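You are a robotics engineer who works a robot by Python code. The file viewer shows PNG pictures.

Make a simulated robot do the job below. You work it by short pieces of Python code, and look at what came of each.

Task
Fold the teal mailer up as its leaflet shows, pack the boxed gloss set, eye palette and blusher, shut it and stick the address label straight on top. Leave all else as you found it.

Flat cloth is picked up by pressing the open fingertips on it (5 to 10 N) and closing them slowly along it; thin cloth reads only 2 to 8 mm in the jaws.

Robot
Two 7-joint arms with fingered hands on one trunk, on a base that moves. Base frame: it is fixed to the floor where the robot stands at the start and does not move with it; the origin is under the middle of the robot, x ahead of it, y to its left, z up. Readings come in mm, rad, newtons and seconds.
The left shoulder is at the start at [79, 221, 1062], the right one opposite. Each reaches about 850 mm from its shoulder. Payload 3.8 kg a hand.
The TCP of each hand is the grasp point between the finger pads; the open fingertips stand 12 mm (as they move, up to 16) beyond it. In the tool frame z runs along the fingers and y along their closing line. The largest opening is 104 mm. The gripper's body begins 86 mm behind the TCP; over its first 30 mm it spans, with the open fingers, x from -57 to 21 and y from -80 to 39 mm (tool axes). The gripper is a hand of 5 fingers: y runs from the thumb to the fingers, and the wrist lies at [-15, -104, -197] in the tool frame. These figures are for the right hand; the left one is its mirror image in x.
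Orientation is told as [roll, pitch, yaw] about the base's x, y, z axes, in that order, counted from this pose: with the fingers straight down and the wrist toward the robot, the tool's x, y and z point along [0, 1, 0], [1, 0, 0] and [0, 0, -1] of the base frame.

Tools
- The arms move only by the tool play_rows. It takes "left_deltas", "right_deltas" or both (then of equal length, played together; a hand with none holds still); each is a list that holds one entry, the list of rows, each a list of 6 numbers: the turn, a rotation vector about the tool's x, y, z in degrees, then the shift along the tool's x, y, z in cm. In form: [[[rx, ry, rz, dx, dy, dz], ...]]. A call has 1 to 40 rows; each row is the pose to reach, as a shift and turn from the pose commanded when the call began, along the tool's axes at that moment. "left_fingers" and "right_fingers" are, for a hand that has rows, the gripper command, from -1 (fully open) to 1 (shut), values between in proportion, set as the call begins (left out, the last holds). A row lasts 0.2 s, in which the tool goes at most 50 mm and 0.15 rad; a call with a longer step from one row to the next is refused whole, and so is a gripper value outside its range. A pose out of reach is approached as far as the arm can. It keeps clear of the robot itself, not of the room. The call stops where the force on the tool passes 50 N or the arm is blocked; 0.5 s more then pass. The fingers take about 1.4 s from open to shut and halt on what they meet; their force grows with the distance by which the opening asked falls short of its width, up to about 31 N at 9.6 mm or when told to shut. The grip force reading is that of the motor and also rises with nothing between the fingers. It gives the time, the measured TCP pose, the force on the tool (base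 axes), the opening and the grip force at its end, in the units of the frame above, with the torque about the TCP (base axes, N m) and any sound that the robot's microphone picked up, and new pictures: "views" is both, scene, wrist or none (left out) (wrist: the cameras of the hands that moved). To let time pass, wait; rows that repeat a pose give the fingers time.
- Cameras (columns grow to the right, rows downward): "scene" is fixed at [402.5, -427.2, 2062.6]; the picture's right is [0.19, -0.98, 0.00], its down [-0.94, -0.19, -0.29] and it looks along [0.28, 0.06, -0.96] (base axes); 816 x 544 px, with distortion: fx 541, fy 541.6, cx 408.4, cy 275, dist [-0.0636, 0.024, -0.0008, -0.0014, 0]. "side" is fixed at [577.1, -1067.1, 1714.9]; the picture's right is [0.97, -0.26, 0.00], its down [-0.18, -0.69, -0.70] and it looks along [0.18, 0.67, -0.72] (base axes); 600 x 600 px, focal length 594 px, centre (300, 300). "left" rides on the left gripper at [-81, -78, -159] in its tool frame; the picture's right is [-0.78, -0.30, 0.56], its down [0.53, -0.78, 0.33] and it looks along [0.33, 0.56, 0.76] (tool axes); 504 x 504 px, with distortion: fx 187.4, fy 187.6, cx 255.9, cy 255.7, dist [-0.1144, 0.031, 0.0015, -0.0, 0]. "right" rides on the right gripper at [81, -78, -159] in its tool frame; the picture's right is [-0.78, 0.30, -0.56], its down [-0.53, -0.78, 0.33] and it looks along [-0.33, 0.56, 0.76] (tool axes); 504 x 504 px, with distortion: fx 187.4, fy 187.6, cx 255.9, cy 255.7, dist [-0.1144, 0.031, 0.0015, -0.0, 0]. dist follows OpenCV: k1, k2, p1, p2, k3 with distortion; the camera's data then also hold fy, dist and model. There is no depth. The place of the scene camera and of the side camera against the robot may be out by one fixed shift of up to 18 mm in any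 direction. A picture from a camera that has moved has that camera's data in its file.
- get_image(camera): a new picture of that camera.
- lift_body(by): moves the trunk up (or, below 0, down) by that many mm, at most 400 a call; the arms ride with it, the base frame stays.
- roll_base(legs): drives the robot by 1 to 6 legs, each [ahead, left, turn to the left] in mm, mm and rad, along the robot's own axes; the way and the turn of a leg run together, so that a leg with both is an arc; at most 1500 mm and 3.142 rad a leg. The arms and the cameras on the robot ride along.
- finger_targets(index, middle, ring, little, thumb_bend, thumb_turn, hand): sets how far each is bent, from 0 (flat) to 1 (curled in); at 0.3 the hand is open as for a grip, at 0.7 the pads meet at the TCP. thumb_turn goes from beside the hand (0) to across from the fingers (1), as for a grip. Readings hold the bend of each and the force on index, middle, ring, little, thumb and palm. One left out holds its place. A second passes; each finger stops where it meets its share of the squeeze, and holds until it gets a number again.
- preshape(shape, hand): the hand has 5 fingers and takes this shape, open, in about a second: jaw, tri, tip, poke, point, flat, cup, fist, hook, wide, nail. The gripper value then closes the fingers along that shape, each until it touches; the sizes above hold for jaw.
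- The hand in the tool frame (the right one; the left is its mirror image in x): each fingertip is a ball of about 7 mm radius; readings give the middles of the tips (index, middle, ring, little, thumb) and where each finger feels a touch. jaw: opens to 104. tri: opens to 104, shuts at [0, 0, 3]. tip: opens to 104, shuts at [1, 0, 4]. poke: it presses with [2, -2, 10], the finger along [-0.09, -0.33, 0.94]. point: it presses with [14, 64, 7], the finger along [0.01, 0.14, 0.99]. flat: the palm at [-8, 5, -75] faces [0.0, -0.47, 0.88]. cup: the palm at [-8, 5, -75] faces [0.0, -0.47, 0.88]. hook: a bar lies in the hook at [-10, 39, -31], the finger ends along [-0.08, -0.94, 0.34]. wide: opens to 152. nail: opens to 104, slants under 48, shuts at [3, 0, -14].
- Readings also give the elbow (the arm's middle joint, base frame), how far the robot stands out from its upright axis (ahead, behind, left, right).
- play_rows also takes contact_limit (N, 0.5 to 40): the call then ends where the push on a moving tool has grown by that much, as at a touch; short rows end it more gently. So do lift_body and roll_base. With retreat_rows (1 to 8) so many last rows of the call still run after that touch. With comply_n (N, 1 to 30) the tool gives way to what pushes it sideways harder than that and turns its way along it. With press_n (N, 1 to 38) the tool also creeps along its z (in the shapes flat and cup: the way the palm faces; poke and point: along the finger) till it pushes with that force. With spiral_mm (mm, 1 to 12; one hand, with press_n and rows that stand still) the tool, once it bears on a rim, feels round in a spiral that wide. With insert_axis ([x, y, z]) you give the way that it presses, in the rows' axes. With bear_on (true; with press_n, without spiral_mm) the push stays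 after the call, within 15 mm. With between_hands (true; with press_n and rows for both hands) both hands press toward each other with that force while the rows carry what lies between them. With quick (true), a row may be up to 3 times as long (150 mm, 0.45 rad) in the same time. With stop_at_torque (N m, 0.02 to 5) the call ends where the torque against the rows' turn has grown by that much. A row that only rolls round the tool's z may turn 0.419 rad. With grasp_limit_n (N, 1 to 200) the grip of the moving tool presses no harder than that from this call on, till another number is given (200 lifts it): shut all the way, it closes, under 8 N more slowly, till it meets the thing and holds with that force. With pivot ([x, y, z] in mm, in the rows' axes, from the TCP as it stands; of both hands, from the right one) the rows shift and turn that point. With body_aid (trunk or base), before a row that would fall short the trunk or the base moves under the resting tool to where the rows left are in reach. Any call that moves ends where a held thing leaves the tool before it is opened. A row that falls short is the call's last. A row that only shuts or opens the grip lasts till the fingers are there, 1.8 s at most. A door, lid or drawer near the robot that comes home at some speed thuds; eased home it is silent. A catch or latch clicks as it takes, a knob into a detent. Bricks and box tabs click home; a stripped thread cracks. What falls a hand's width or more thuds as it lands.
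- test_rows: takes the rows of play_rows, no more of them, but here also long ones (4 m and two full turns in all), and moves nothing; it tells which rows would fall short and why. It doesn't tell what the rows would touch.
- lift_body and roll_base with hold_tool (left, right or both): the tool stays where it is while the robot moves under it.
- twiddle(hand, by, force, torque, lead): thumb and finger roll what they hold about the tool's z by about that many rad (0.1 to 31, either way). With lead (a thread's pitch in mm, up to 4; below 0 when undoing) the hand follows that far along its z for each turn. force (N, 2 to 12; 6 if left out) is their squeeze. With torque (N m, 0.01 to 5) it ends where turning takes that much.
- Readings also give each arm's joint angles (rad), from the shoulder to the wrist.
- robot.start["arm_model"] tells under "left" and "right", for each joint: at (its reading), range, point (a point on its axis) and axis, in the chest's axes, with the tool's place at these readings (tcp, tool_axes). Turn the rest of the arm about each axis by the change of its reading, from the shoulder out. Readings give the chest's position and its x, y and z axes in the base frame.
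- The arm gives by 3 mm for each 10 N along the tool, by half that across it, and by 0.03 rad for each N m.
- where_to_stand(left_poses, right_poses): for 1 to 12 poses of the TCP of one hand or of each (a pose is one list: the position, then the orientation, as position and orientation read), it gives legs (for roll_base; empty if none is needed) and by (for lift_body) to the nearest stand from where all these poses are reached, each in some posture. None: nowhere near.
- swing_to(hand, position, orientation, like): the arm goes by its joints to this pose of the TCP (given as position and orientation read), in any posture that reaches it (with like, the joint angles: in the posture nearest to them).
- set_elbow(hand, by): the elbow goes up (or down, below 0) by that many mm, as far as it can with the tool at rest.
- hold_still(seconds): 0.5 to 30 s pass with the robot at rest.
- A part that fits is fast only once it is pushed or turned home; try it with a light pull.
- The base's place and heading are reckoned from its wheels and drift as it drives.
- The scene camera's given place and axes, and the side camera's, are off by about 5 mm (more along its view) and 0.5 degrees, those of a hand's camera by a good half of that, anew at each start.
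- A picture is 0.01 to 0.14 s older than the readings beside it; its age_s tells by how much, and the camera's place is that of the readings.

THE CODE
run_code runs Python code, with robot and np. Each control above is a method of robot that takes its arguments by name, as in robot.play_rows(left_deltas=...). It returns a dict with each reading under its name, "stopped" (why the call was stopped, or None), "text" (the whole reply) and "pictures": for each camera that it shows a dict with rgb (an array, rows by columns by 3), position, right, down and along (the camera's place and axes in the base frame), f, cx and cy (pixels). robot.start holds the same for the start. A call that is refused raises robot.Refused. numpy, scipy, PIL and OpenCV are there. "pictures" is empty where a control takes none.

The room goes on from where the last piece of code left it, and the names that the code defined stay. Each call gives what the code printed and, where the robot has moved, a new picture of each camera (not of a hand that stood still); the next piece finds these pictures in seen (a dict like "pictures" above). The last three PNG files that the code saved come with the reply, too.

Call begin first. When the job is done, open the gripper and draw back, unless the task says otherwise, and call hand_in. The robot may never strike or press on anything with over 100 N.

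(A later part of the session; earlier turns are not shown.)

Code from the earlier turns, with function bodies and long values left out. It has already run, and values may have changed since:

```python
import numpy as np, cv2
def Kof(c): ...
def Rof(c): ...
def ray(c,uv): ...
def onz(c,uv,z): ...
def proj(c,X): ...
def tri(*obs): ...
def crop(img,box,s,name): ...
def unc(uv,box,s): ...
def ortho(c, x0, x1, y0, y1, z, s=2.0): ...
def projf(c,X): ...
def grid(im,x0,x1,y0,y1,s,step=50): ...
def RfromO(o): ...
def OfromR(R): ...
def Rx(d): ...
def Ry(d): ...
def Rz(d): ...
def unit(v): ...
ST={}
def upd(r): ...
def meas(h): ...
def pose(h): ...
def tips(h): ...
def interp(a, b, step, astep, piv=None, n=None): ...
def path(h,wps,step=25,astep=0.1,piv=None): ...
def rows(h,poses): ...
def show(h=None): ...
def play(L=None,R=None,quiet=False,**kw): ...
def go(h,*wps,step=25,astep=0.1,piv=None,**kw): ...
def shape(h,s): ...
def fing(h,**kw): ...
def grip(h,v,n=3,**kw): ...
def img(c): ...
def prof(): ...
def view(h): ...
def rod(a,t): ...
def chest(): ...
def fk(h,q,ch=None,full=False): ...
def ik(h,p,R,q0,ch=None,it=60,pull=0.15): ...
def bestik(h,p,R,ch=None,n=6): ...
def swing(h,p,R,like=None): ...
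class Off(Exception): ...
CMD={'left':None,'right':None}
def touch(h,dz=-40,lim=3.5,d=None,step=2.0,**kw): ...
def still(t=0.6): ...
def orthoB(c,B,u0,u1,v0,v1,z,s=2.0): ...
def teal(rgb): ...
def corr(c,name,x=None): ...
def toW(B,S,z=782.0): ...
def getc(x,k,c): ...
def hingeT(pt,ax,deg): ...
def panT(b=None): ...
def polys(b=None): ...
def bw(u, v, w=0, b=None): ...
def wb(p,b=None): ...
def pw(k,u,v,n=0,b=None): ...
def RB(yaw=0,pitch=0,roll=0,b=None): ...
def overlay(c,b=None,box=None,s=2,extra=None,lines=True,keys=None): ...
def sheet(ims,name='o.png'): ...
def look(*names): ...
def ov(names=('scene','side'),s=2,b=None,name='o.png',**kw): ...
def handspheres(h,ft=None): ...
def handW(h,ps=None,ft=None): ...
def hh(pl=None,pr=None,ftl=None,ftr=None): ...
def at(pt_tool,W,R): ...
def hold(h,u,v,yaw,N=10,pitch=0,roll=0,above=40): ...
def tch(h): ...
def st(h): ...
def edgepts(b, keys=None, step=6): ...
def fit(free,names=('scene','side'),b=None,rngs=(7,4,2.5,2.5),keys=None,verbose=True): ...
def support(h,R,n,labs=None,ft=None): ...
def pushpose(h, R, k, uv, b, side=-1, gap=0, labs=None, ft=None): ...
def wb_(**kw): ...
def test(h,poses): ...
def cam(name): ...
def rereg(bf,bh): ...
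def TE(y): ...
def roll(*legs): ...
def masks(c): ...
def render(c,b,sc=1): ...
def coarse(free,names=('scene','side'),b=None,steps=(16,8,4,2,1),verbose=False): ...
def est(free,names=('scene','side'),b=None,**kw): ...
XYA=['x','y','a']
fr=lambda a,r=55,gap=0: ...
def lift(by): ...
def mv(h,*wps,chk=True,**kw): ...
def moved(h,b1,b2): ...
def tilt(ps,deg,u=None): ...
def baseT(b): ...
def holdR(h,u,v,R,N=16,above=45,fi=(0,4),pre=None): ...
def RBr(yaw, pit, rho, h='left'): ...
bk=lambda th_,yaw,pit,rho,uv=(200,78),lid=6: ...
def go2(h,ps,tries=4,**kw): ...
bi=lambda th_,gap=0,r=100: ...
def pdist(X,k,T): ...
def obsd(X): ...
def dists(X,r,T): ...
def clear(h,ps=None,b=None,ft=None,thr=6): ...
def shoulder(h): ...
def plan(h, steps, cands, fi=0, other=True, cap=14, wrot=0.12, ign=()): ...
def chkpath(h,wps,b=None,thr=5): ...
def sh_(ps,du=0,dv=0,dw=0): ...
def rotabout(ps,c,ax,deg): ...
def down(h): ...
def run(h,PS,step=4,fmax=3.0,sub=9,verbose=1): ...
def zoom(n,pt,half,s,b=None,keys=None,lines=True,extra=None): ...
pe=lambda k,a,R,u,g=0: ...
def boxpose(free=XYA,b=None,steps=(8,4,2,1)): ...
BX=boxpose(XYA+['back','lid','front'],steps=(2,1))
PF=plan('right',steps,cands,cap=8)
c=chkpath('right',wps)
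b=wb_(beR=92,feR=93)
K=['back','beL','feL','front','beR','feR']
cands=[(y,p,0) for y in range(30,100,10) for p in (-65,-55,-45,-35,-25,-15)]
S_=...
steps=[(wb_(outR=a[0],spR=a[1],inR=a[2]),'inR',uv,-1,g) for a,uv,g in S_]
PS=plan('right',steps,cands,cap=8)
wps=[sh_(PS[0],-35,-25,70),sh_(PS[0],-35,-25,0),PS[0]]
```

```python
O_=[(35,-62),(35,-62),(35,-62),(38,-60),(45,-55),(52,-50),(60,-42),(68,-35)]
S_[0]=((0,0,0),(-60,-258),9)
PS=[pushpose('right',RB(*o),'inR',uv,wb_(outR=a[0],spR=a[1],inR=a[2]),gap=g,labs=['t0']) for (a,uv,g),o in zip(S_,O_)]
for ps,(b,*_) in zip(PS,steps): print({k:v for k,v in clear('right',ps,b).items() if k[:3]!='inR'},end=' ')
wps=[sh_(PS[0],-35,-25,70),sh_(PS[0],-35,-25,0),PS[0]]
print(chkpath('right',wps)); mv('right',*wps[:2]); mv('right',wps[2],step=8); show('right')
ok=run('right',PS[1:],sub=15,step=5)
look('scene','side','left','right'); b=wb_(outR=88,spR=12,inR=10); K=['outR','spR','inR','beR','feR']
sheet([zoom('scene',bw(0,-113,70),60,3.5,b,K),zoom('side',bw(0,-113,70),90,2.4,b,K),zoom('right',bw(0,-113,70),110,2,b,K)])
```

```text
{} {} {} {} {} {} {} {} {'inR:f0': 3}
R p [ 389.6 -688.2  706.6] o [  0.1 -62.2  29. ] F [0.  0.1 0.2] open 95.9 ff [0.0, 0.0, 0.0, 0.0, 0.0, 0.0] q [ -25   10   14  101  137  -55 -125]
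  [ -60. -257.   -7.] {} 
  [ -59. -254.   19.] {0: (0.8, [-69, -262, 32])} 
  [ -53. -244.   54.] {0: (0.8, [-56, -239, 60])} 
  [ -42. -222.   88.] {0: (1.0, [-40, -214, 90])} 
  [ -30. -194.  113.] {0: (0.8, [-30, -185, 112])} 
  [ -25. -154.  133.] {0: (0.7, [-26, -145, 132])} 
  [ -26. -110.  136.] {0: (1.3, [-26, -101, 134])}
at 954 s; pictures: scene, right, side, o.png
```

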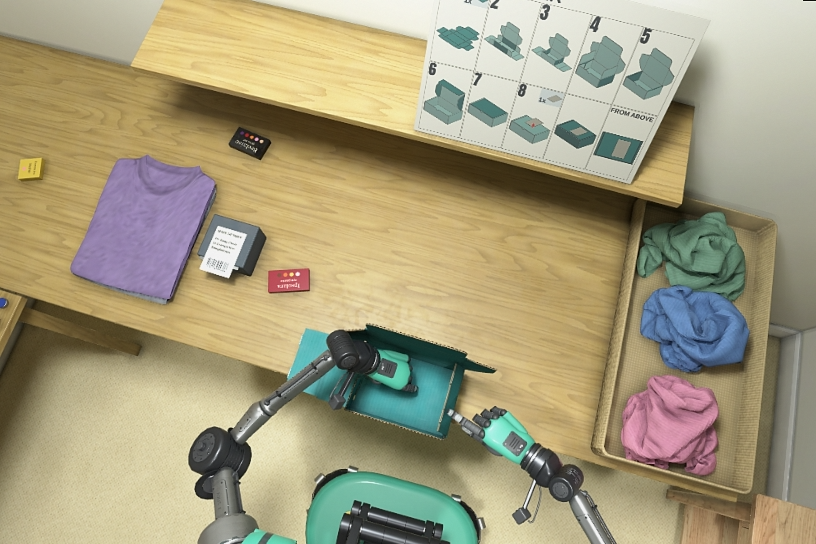

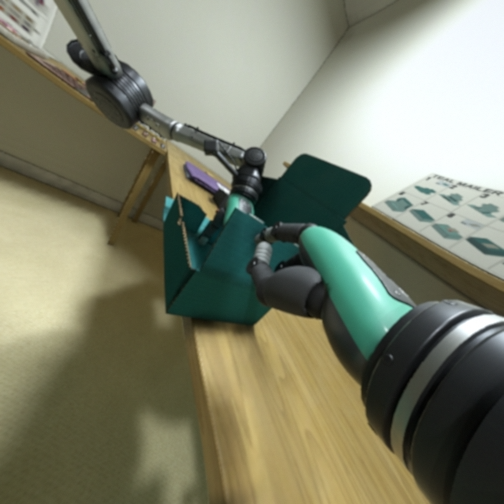

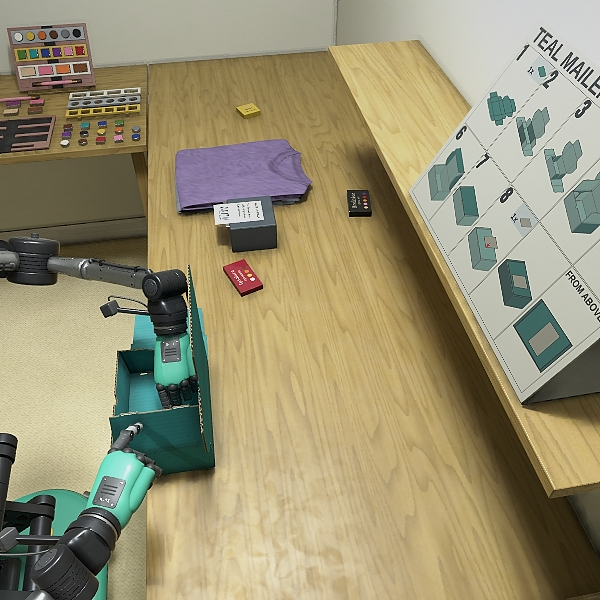

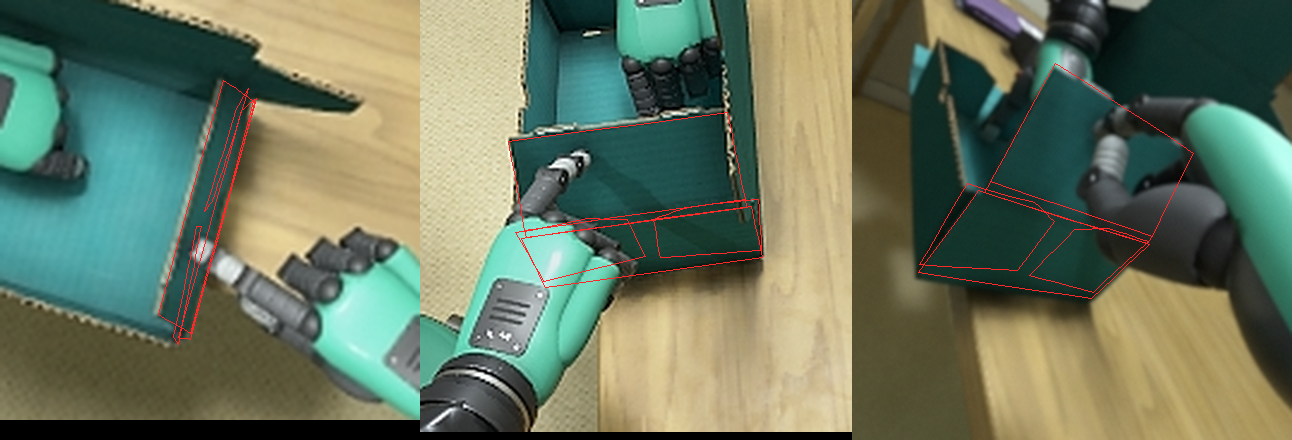

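```python
cur=pose('right'); go('right',sh_(cur,0,-45,0),sh_(cur,-10,-105,10),step=6); st('right')
look('scene','side'); BX.update(outR=65,spR=3,inR=3)
BX=fit(['outR','spR'],b=coarse(['outR','spR'],steps=(8,4,2,1)),rngs=(5,3,2.5))
cur=meas('left'); CMD['left']=None; go('left',sh_(cur,0,0,10),step=4,quiet=True)
grip('left',0.0,5,quiet=True); print(ST['left_fingertips'])
holdR('left',8,55,RB(-90),N=14,above=12)
shape('right','jaw'); print(ST['right_fingertips'])
BX=boxpose(XYA+['outR','spR','back','lid','front'],steps=(2,1))
```

```text
off right 4.4 mm 0.1 deg
R tips [[-37.7, -210.9, 147.0], [-56.1, -248.8, 150.6]] F [-0.6  0.9  0.6] ff [0.0, 0.0, 0.0, 0.1, 0.1, 0.1] touch {0: array([ -38.7, -202.1,  145.1])}
fit {'outR': (60.4, 13), 'spR': (11.2, 2)} n 485 med 0.31
[[-0.2, 32.0, 3.6], [9.1, -4.0, -46.9], [25.3, -7.1, -56.3], [36.4, -6.9, -61.9], [-0.3, -34.5, 3.0]]
L tips [[8.5, 22.4, 7.3], [8.3, 88.8, 8.3]] F [-2.1  1.6 14.6] ff [6.2, 0.0, 0.0, 0.0, 7.7, 0.0] touch {0: array([ 5.2, 19.8, -0. ]), 4: array([ 3.1, 94.6, -0.2])}
[[6.5, 59.7, 3.0], [-10.5, 51.6, 3.5], [-28.2, 55.4, 2.1], [-43.7, 49.2, -15.7], [1.1, -56.8, 2.2]]
fit {'x': 494.4, 'y': -412.0, 'a': -6.0, 'outR': (59.8, 15), 'spR': (10.9, 2), 'back': (85.7, 49), 'lid': (2.7, 86), 'front': (86.7, 73)} n 502 med 0.28
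at 972 s; pictures: scene, right, left, side
```

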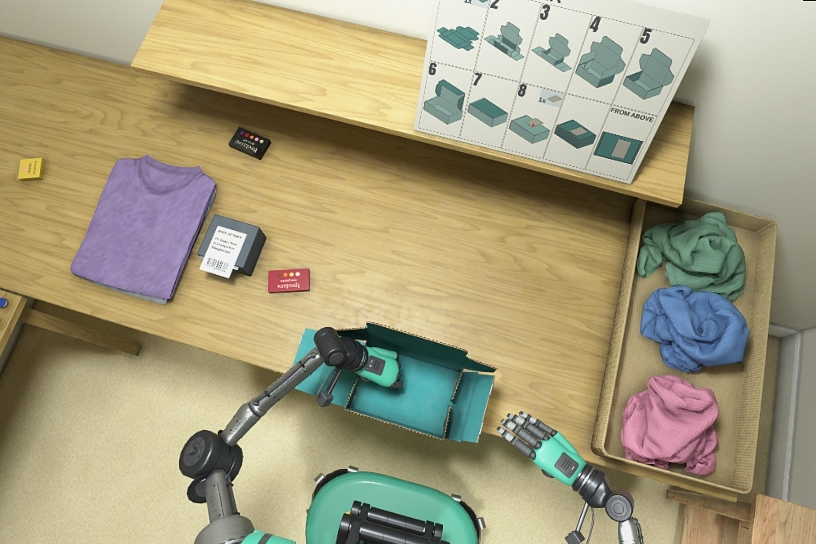

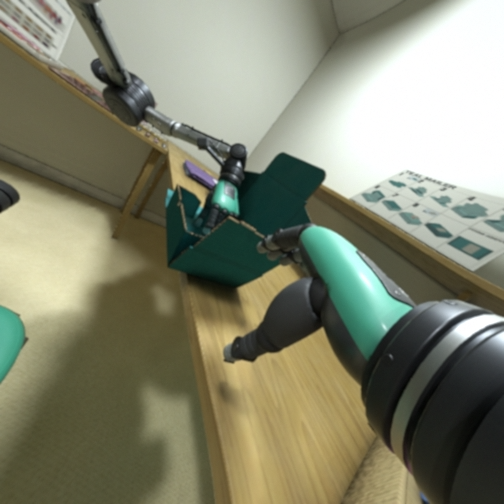

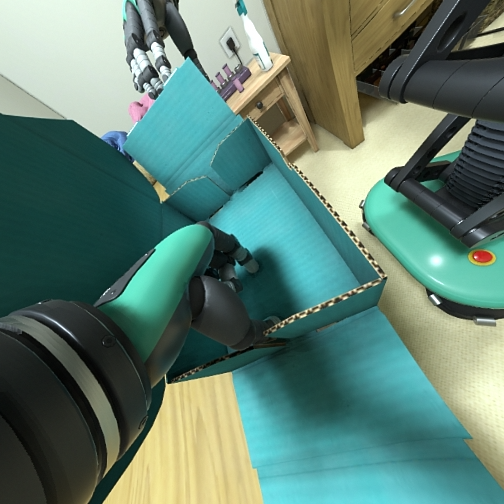

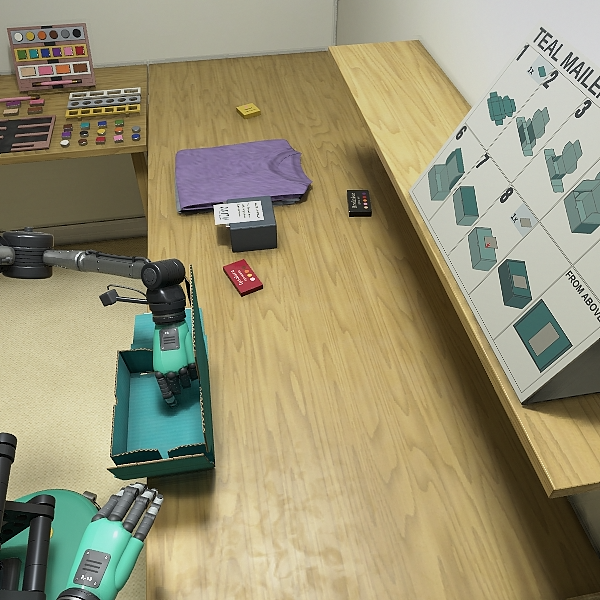

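```python
grip('right',-1,4,quiet=True); print(ST['right_fingertips'])
A_=[((60,8,6),10,-35),((60,8,6),0,-35),((75,10,9),0,-32),((89,12,10),0,-28),((90,25,20),0,-22),((90,40,30),0,-15),((90,53,40),0,-8),((90,65,50),0,-3)]
BB=[wb_(outR=a[0],spR=a[1],inR=a[2]) for a,g,p in A_]
PS=[pushpose('right',RB(90,p),'inR',(-16,-254),b,gap=g,labs=['t0']) for (a,g,p),b in zip(A_,BB)]
for ps,b in zip(PS,BB): print(wb(ps[0]).round(),clear('right',ps,b),hh(pr=ps),np.round(ik('right',*ps,ST['right_joint angles'])[1:]))
wps=[sh_(PS[0],0,-15,0),PS[0]]; print(chkpath('right',wps))
```

```text
[[5.7, 58.4, 3.6], [-11.2, 58.9, 3.6], [-26.5, 59.3, 0.0], [-44.2, 57.3, -18.6], [-0.1, -58.8, 0.8]]
[ -10. -240.   89.] {} (192, 'f1', 't1') [ 0. 37.]
[ -10. -231.   91.] {'inR:t2': 0, 'inR:f1': 1, 'inR:f2': 3, 'inR:t1': -1, 'inR:t0': 0, 'inR:f0': 5} (183, 'f1', 't1') [ 0. 38.]
[ -10. -193.  107.] {'inR:t0': 0, 'inR:t2': 1, 'inR:f1': 4, 'inR:t1': -1} (149, 'f1', 't1') [ 0. 38.]
[ -10. -159.  112.] {'inR:t0': 0, 'inR:t2': 2, 'inR:t1': 0} (115, 'f1', 't1') [ 0. 35.]
[ -10. -137.  108.] {'inR:t0': 0, 'inR:t2': 3, 'inR:t1': 0} (89, 'f1', 't1') [ 0. 34.]
[ -10. -122.   96.] {'inR:t0': 0, 'inR:t2': 3, 'inR:t1': 0} (67, 'f1', 't2') [ 0. 34.]
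[ -10. -115.   81.] {'inR:t0': 0, 'inR:t2': 4, 'inR:t1': 0} (56, 'f1', 't2') [ 0. 34.]
[ -10. -116.   64.] {'inR:t0': 0, 'inR:t2': 4, 'inR:t1': 0} (54, 'f0', 't1') [ 0. 35.]
{'cloths:wrist': -2}
at 976 s; pictures: scene, side
```

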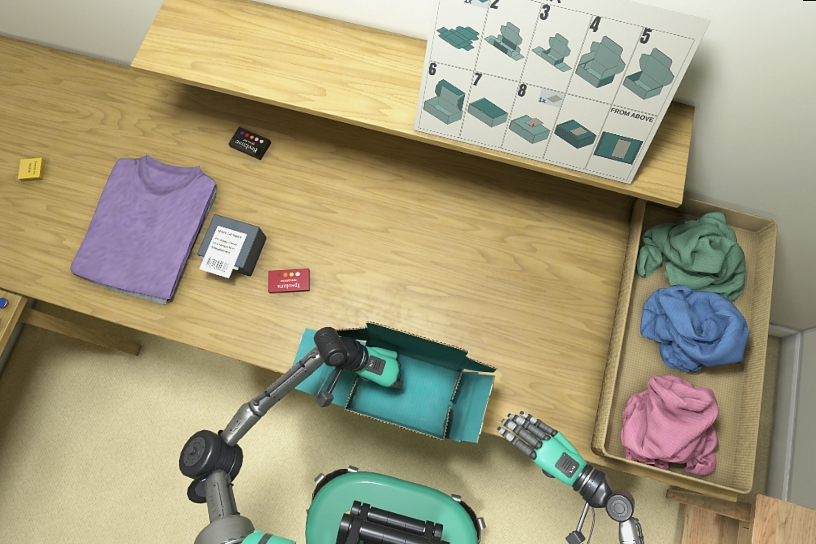

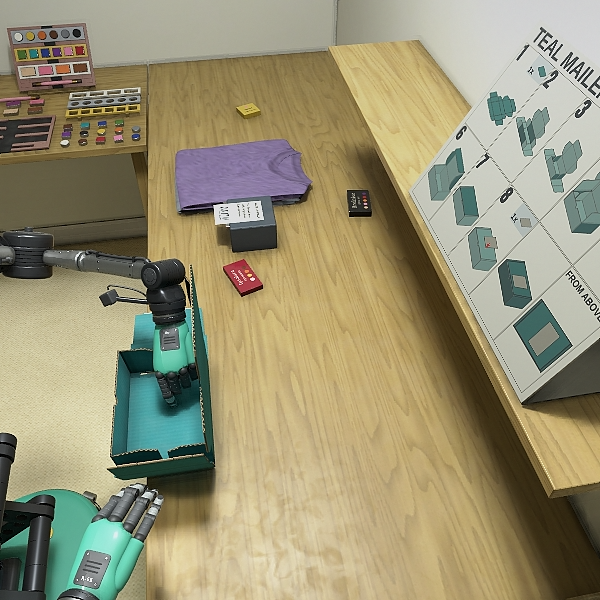

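```python
A_=[((60,8,6),10,-22),((60,8,6),0,-22),((75,10,9),0,-22),((89,12,10),0,-22),((90,25,20),0,-20),((90,40,30),0,-15),((90,53,40),0,-8),((90,65,50),0,-3)]
BB=[wb_(outR=a[0],spR=a[1],inR=a[2]) for a,g,p in A_]
PS=[pushpose('right',RB(90,p),'inR',(-16,-254),b,gap=g+(3 if i<2 else 0),labs=['t0']) for i,((a,g,p),b) in enumerate(zip(A_,BB))]
wps=[sh_(PS[0],0,-8,0)]; print(chkpath('right',wps))
mv('right',*wps)
ok=run('right',PS[1:],sub=14,step=5,fmax=3.5)
look('scene','side','left','right'); b=BB[-1]; K=['outR','spR','inR']
sheet([zoom('scene',bw(0,-100,70),50,4,b,K),zoom('right',bw(0,-100,50),110,1.9,b,K),zoom('left',bw(0,-90,50),90,2.3,b,K)])
```

```text
{}
  [ -16. -186.  122.] {} 
  [ -17. -143.  135.] {1: (0.4, [0, -134, 152])} 
  [ -16. -106.  136.] {0: (0.3, None), 1: (1.4, [-3, -100, 129])} 
  [-16. -82. 127.] {1: (2.2, [-1, -76, 122])} 
  [-17. -66. 108.] {1: (2.0, [-2, -59, 101])} 
  [-16. -57.  84.] {1: (1.5, [1, -53, 77])} 
  [-17. -57.  65.] {0: (0.4, [-17, -58, 59]), 1: (1.5, [0, -55, 58])}
at 1004 s; pictures: scene, right, side, o.png
```

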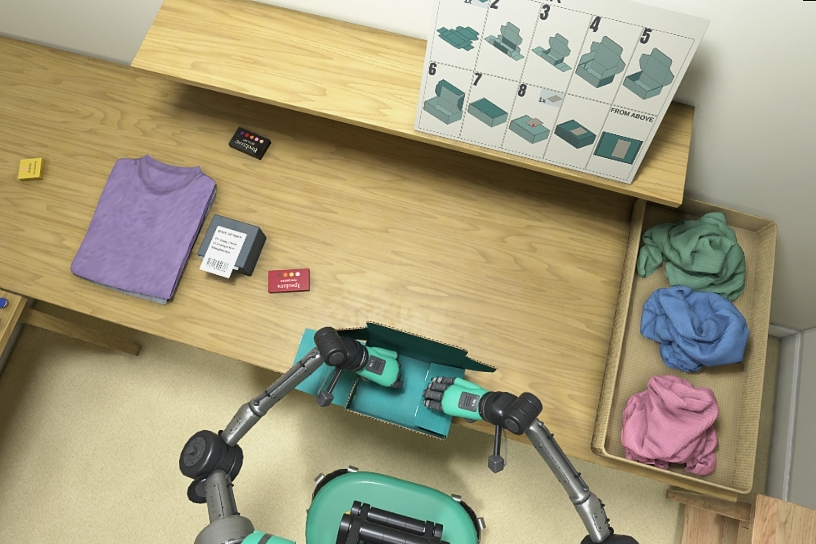

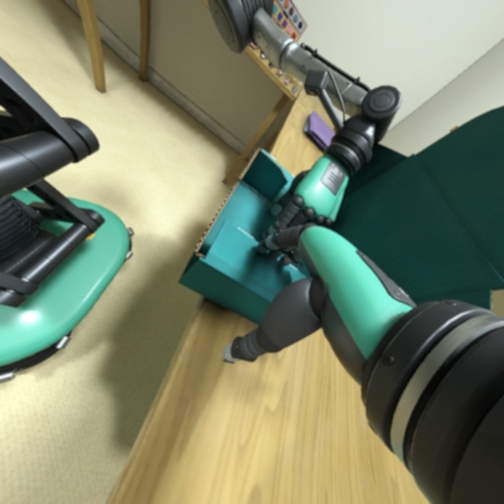

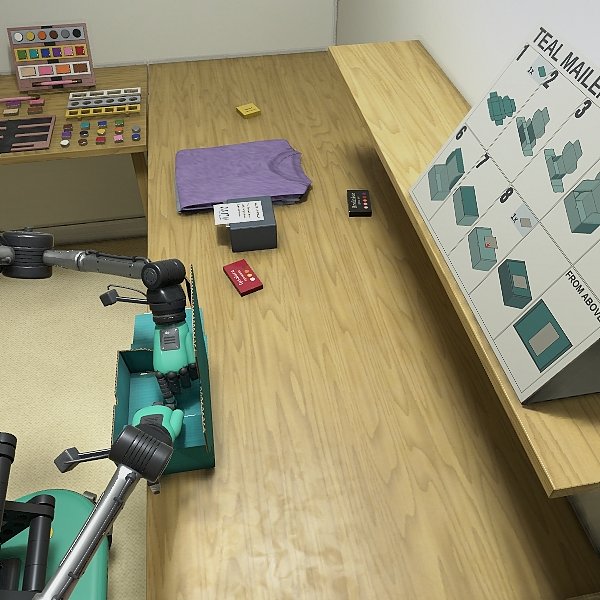

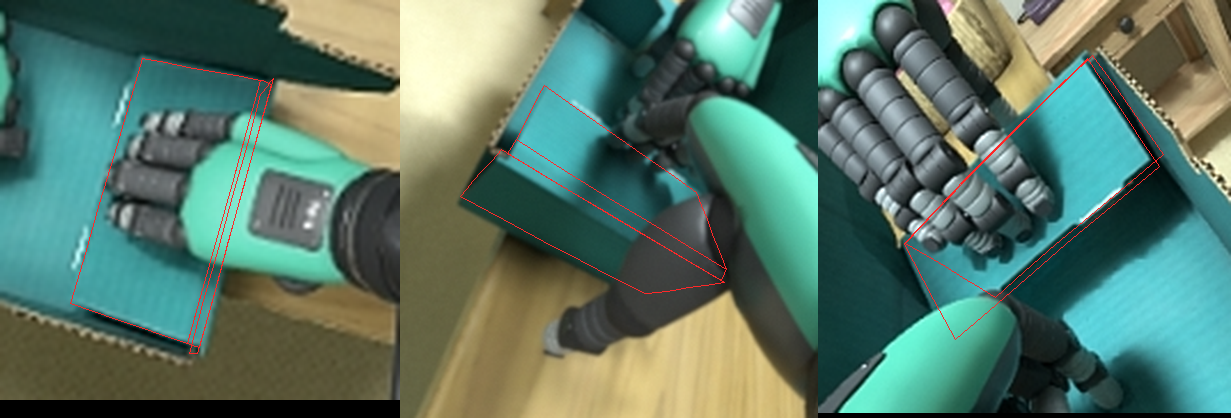

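```python
def rep(h):
    f=ST[h+'_finger forces']; t=tch(h)
    print(' ',np.round(wb(tips(h)[[0,4]])).astype(int).tolist(),'op',ST[h+'_opening'],{i:(f[i],np.round(t[i]).astype(int).tolist() if i in t else None) for i in range(6) if f[i]>0.25},'F',np.round(Rz(-BX['a'])@np.array(ST[h+'_wrist_force']),1))
R=RB(90,0)
for w,g in ((58,-0.85),(50,-0.62),(43,-0.35),(37,-0.05)):
    pp=path('right',[(bw(-10,-114,w),R)],step=2); pp+=pp[-1:]*2
    r=play(R=pp,right_fingers=g,grasp_limit_n=10); rep('right')
    if max(ST['right_finger forces'])>6: break
look('scene','side','left','right')
sheet([zoom('scene',bw(0,-100,70),50,4,lines=False),zoom('right',bw(-20,-100,50),90,2.3,lines=False),zoom('left',bw(0,-90,50),90,2.3,lines=False)])
```

```text
[[-16, -60, 54], [-11, -172, 56]] op 92.6 {0: (0.3, [-16, -64, 50]), 1: (0.8, [0, -64, 50])} F [-1.1 -0.5  1.2]
  [[-16, -64, 45], [-10, -163, 47]] op 82.8 {0: (0.7, [-17, -68, 41]), 1: (0.9, [0, -67, 41])} F [-0.2  0.2  1.4]
  [[-17, -72, 38], [-10, -157, 40]] op 72.8 {0: (1.2, [-16, -76, 35]), 1: (1.2, [0, -76, 34])} F [-0.7  1.7  0.6]
  [[-14, -79, 33], [-8, -147, 35]] op 53.6 {0: (1.2, [-14, -84, 31]), 1: (0.7, [3, -85, 30])} F [0.4 2.2 1. ]
at 1013 s; pictures: scene, right, side, o.png
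```

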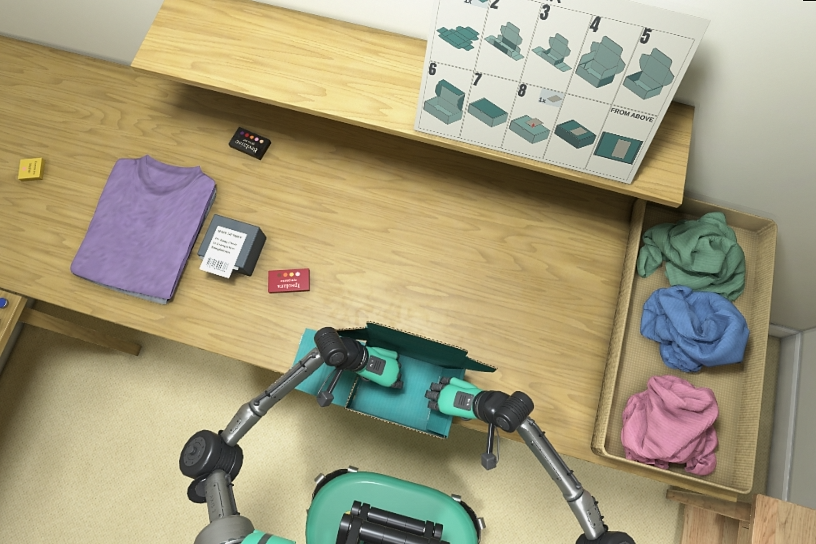

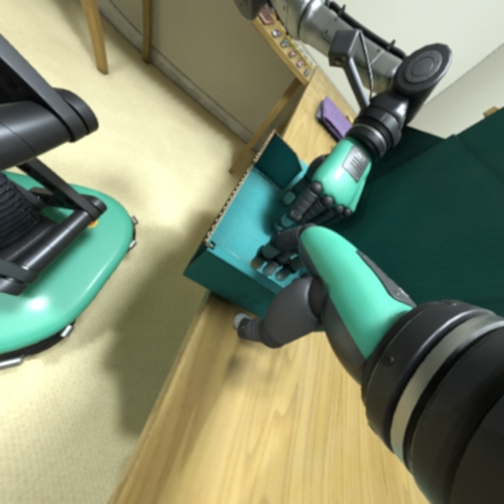

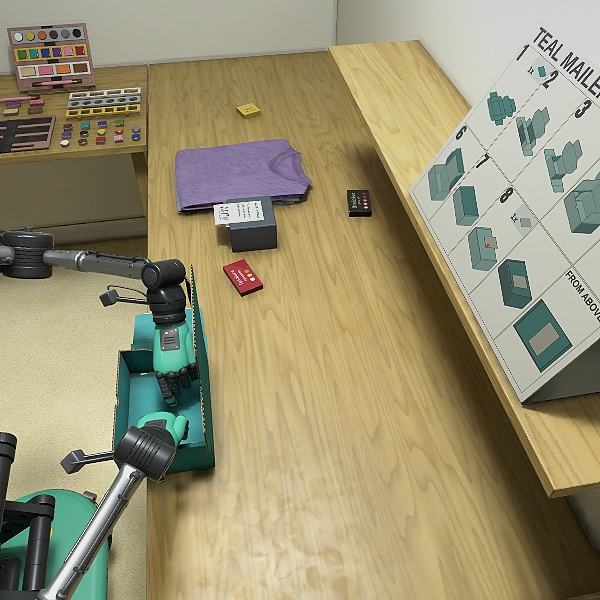

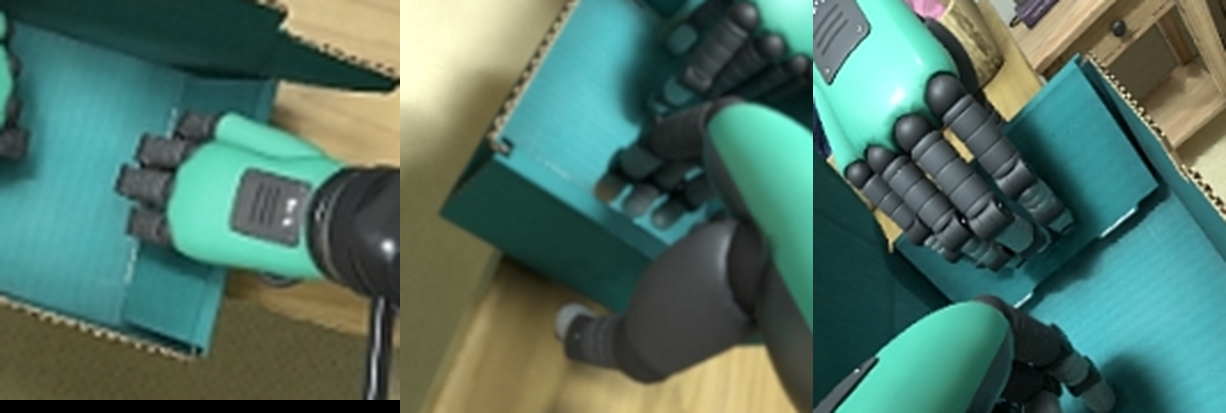

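```python
for w,g in ((33,0.2),(30,0.45),(29,0.7),(28,1.0)):
    pp=path('right',[(bw(-10,-114,w),R)],step=2); pp+=pp[-1:]*3
    r=play(R=pp,right_fingers=g,grasp_limit_n=10); rep('right')
    print([l for l in r['text'].split('\n') if not any(l.startswith(s) for s in('left','right','clock','trunk','robot','stands','chest'))])
look('scene','side','left','right')
sheet([zoom('scene',bw(0,-100,70),50,4,lines=False),zoom('right',bw(-20,-100,50),90,2.3,lines=False),zoom('left',bw(0,-90,50),90,2.3,lines=False)])
```

```text
[[-15, -87, 29], [-10, -142, 30]] op 40.5 {0: (0.9, [-15, -92, 26]), 1: (1.6, [0, -92, 26])} F [1.9 1.5 0.4]
[]
  [[-16, -92, 27], [-11, -129, 29]] op 28.3 {0: (3.2, [-17, -97, 25]), 1: (1.8, [1, -96, 23]), 4: (2.8, [-11, -122, 29])} F [0.3 3.  0.7]
[]
  [[-16, -91, 26], [-11, -126, 28]] op 23.2 {0: (5.8, [-17, -95, 24]), 1: (3.4, [0, -95, 24]), 4: (6.3, [-12, -120, 28])} F [0.  3.5 0.7]
[]
  [[-16, -91, 25], [-11, -126, 28]] op 23.3 {0: (5.9, [-15, -96, 24]), 1: (3.5, [1, -96, 24]), 4: (6.4, [-10, -120, 27])} F [-0.   3.   2.1]
[]
at 1019 s; pictures: scene, right, side, o.png
```

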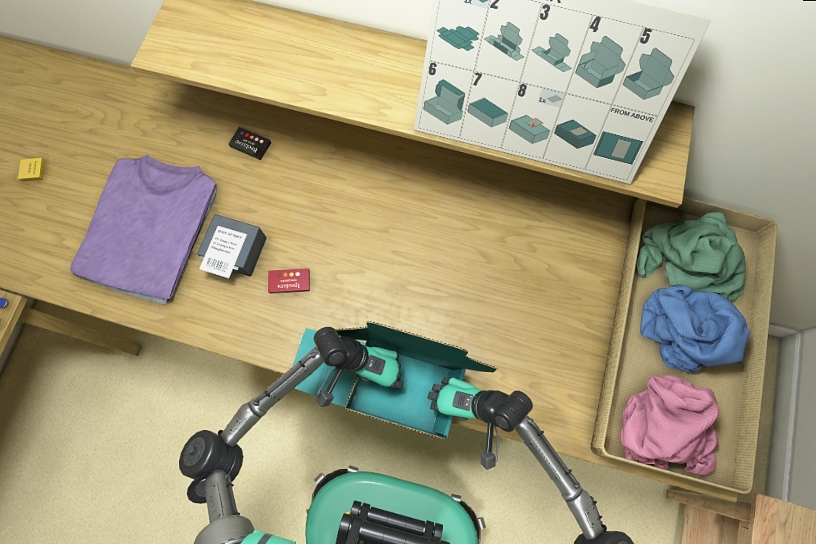

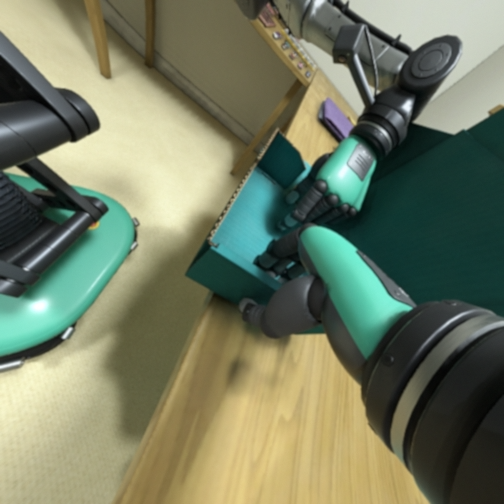

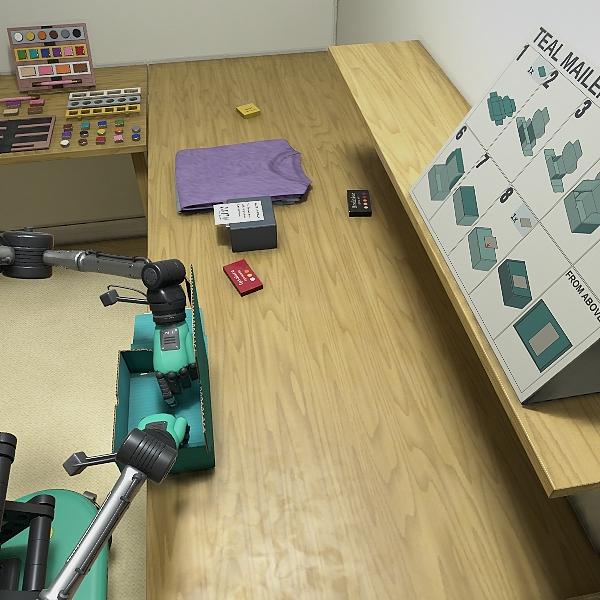

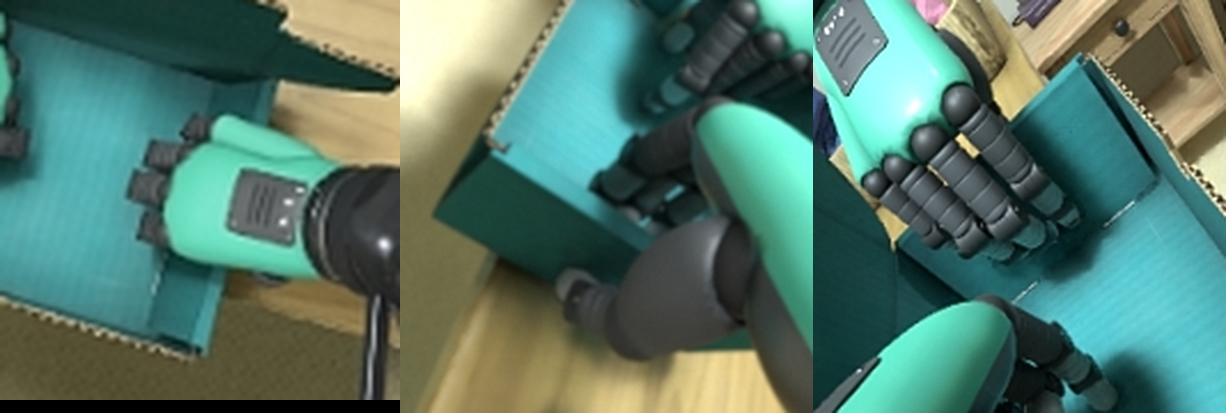

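```python
def snd(r): return [l for l in r['text'].split('\n') if not any(l.startswith(s) for s in('left','right','clock','trunk','robot','stands','chest'))]
for lim in (14,18,23):
    r=play(R=[pose('right')]*5,right_fingers=1.0,grasp_limit_n=lim); rep('right'); print(lim,snd(r))
    if ST['right_opening']<13: break
look('scene','side','left','right')
sheet([zoom('scene',bw(0,-100,70),50,4,lines=False),zoom('right',bw(-20,-100,50),90,2.3,lines=False),zoom('left',bw(-20,-95,30),60,3.6,lines=False)])
```

```text
[[-16, -91, 25], [-10, -126, 27]] op 23.4 {0: (7.8, [-15, -95, 24]), 1: (4.3, [1, -96, 24]), 2: (0.6, [17, -97, 28]), 4: (9.5, [-9, -120, 27])} F [0.3 2.2 2.5]
14 []
  [[-16, -92, 26], [-11, -127, 27]] op 22.8 {0: (9.5, [-16, -96, 24]), 1: (5.1, [2, -95, 24]), 2: (1.4, [18, -98, 29]), 3: (0.4, [34, -101, 39]), 4: (13.8, [-10, -121, 27])} F [-0.1  3.4  3.5]
18 []
  [[-16, -96, 26], [-11, -127, 27]] op 19.3 {0: (10.8, [-17, -101, 25]), 1: (5.0, [0, -100, 24]), 2: (1.6, [17, -102, 29]), 4: (17.6, [-10, -122, 28])} F [ 0.6 -0.4  3.4]
23 []
at 1023 s; pictures: scene, right, side, o.png
```

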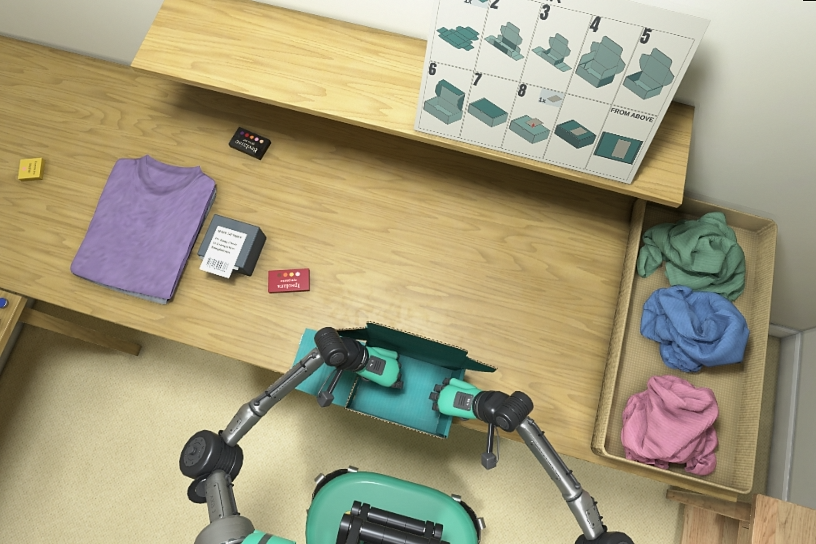

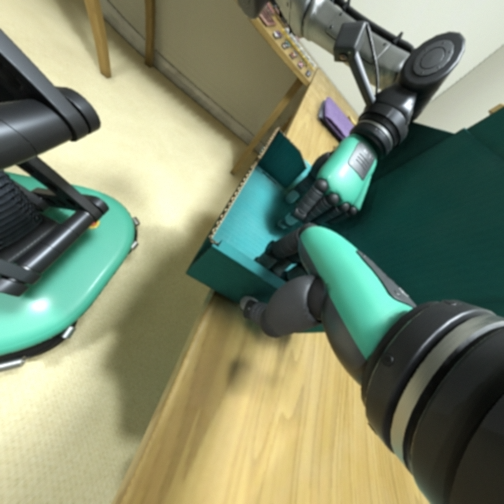

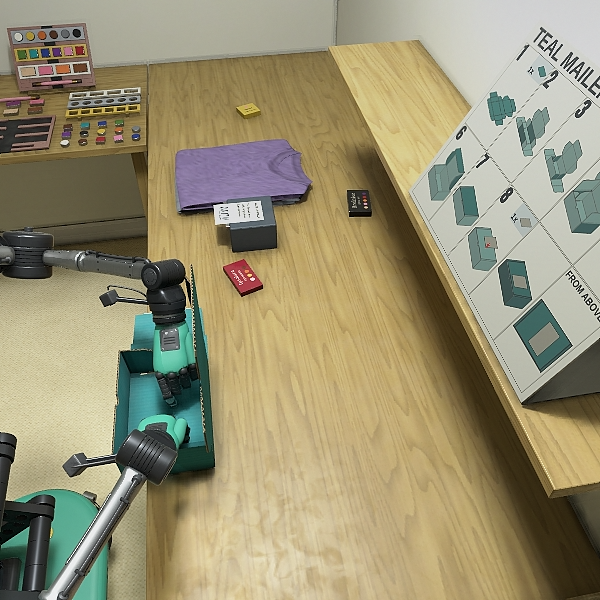

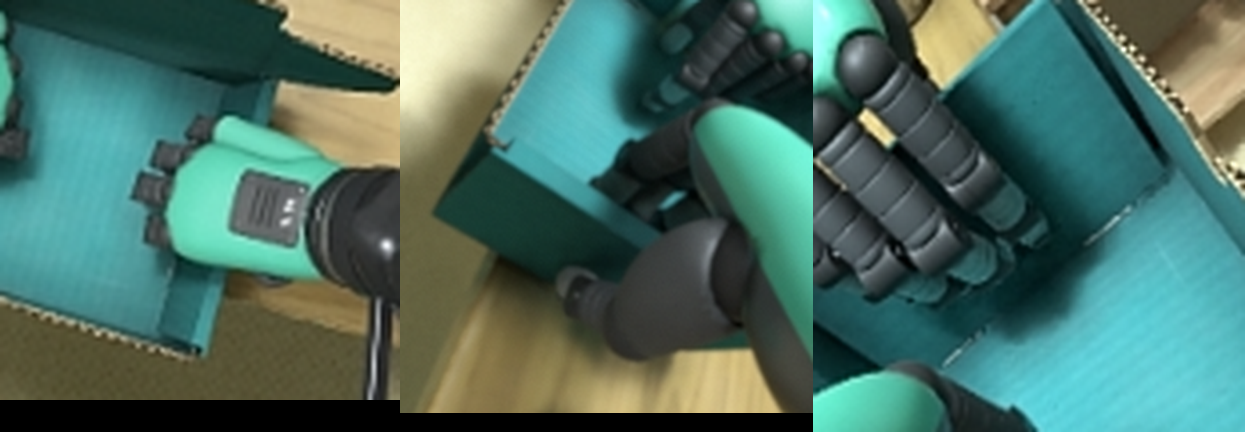

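```python
for lim in (23,27,31):
    r=play(R=[pose('right')]*6,right_fingers=1.0,grasp_limit_n=lim); rep('right'); print(lim,snd(r))
    if ST['right_opening']<11 or snd(r): break
look('scene','side','left','right')
sheet([zoom('scene',bw(0,-100,70),50,4,lines=False),zoom('right',bw(-20,-100,50),90,2.3,lines=False),zoom('left',bw(-20,-95,30),60,3.6,lines=False)])
```

```text
[[-16, -101, 26], [-11, -128, 27]] op 18.6 {0: (10.0, [-15, -104, 25]), 1: (4.2, [2, -105, 26]), 2: (1.2, [19, -105, 29]), 4: (17.1, [-11, -122, 29])} F [-0.3 -1.4  2. ]
23 []
  [[-17, -106, 25], [-11, -126, 29]] op 14.6 {0: (9.2, [-16, -110, 25]), 1: (3.1, [0, -111, 26]), 2: (0.7, [17, -110, 29]), 4: (20.4, [-11, -121, 28])} F [-0.9 -7.4  1.4]
27 []
   ['heard: click, click']
  [[-18, -105, 25], [-11, -124, 27]] op 10.3 {0: (13.7, [-18, -109, 25]), 1: (5.1, [1, -108, 26]), 2: (1.5, [18, -108, 30]), 3: (1.8, [32, -109, 41]), 4: (26.7, [-11, -118, 27])} F [ 0.9 -4.3  1.6]
31 ['heard: click, click']
at 1028 s; pictures: scene, right, side, o.png
```

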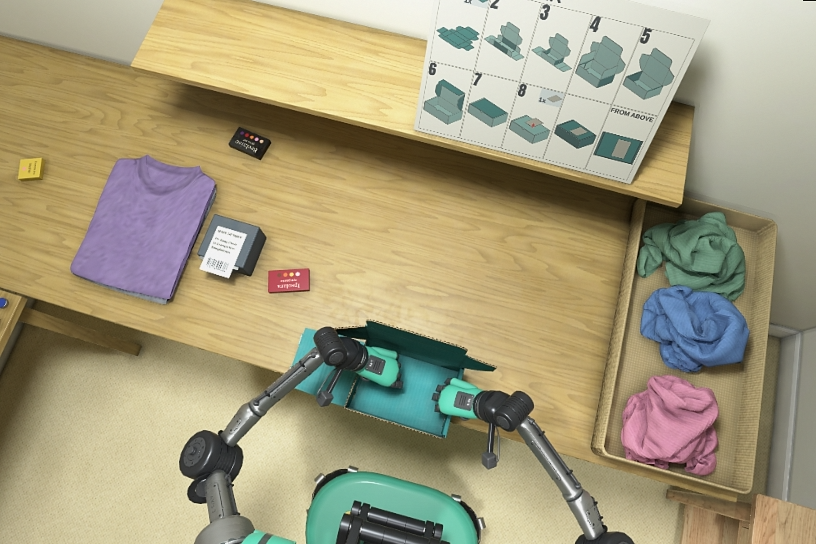

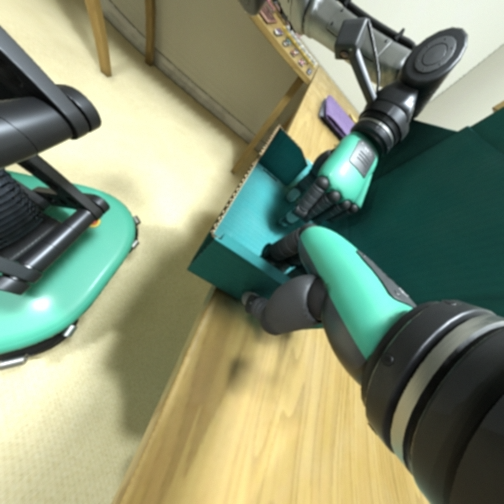

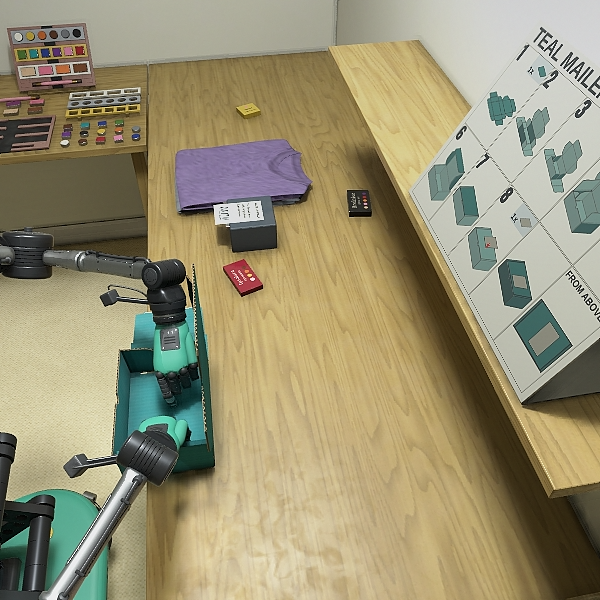

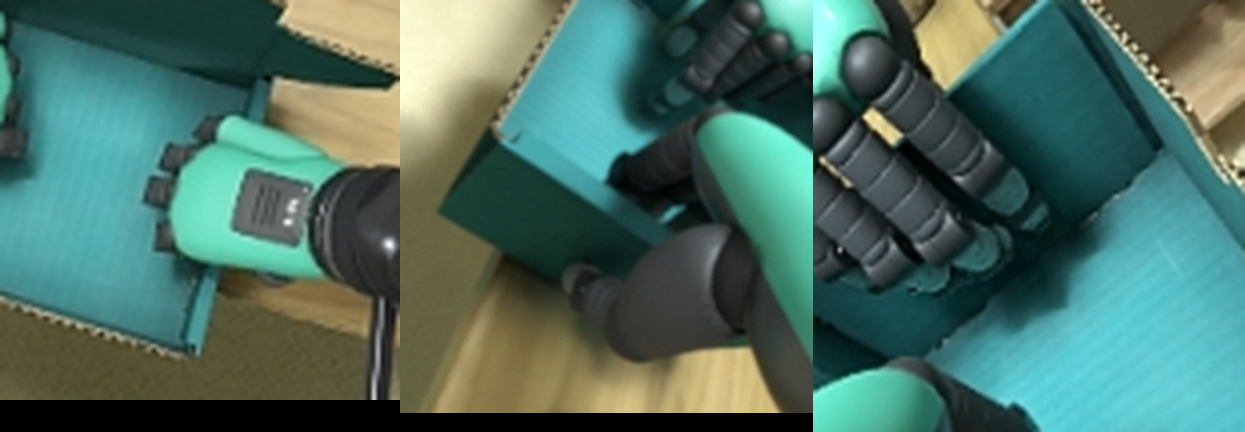

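```python
r=play(R=[pose('right')]*6,right_fingers=0.0,grasp_limit_n=12); rep('right'); print(snd(r))
CMD['right']=None; cur=pose('right'); mv('right',sh_(cur,0,0,85),sh_(cur,-10,-70,120))
cur=meas('left'); CMD['left']=None; go('left',sh_(cur,-6,0,10),step=4,quiet=True)
wps=[(bw(-20,45,40),RB(-90)),(bw(-25,55,115),RB(-90)),(bw(-45,230,130),RB(-70))]; print(chkpath('left',wps)); mv('left',*wps)
shape('left','point'); shape('right','tip')
BX.update(outR=89,spR=90,inR=91,beR=90,feR=90)
BX=boxpose(XYA+['back','lid','front','wingL'],steps=(2,1))
look('left','right')
sheet([zoom('scene',bw(0,0,40),85,2.8),zoom('side',bw(0,0,80),110,2.2),zoom('left',bw(0,-60,30),80,3,lines=False)])
```

```text
['heard: click, click, click, click, click, click']
  [[-16, -84, 25], [-9, -151, 25]] op 51.9 {} F [0.3 0.  0.3]
['heard: click, click, click, click, click, click']
{'feL:th': 0}
fit {'x': 494.4, 'y': -413.2, 'a': -6.1, 'back': (85.8, 39), 'lid': (1.1, 77), 'front': (88.5, 64), 'wingL': (34.7, 14)} n 527 med 0.27
at 1040 s; pictures: scene, right, left, side, o.png
```

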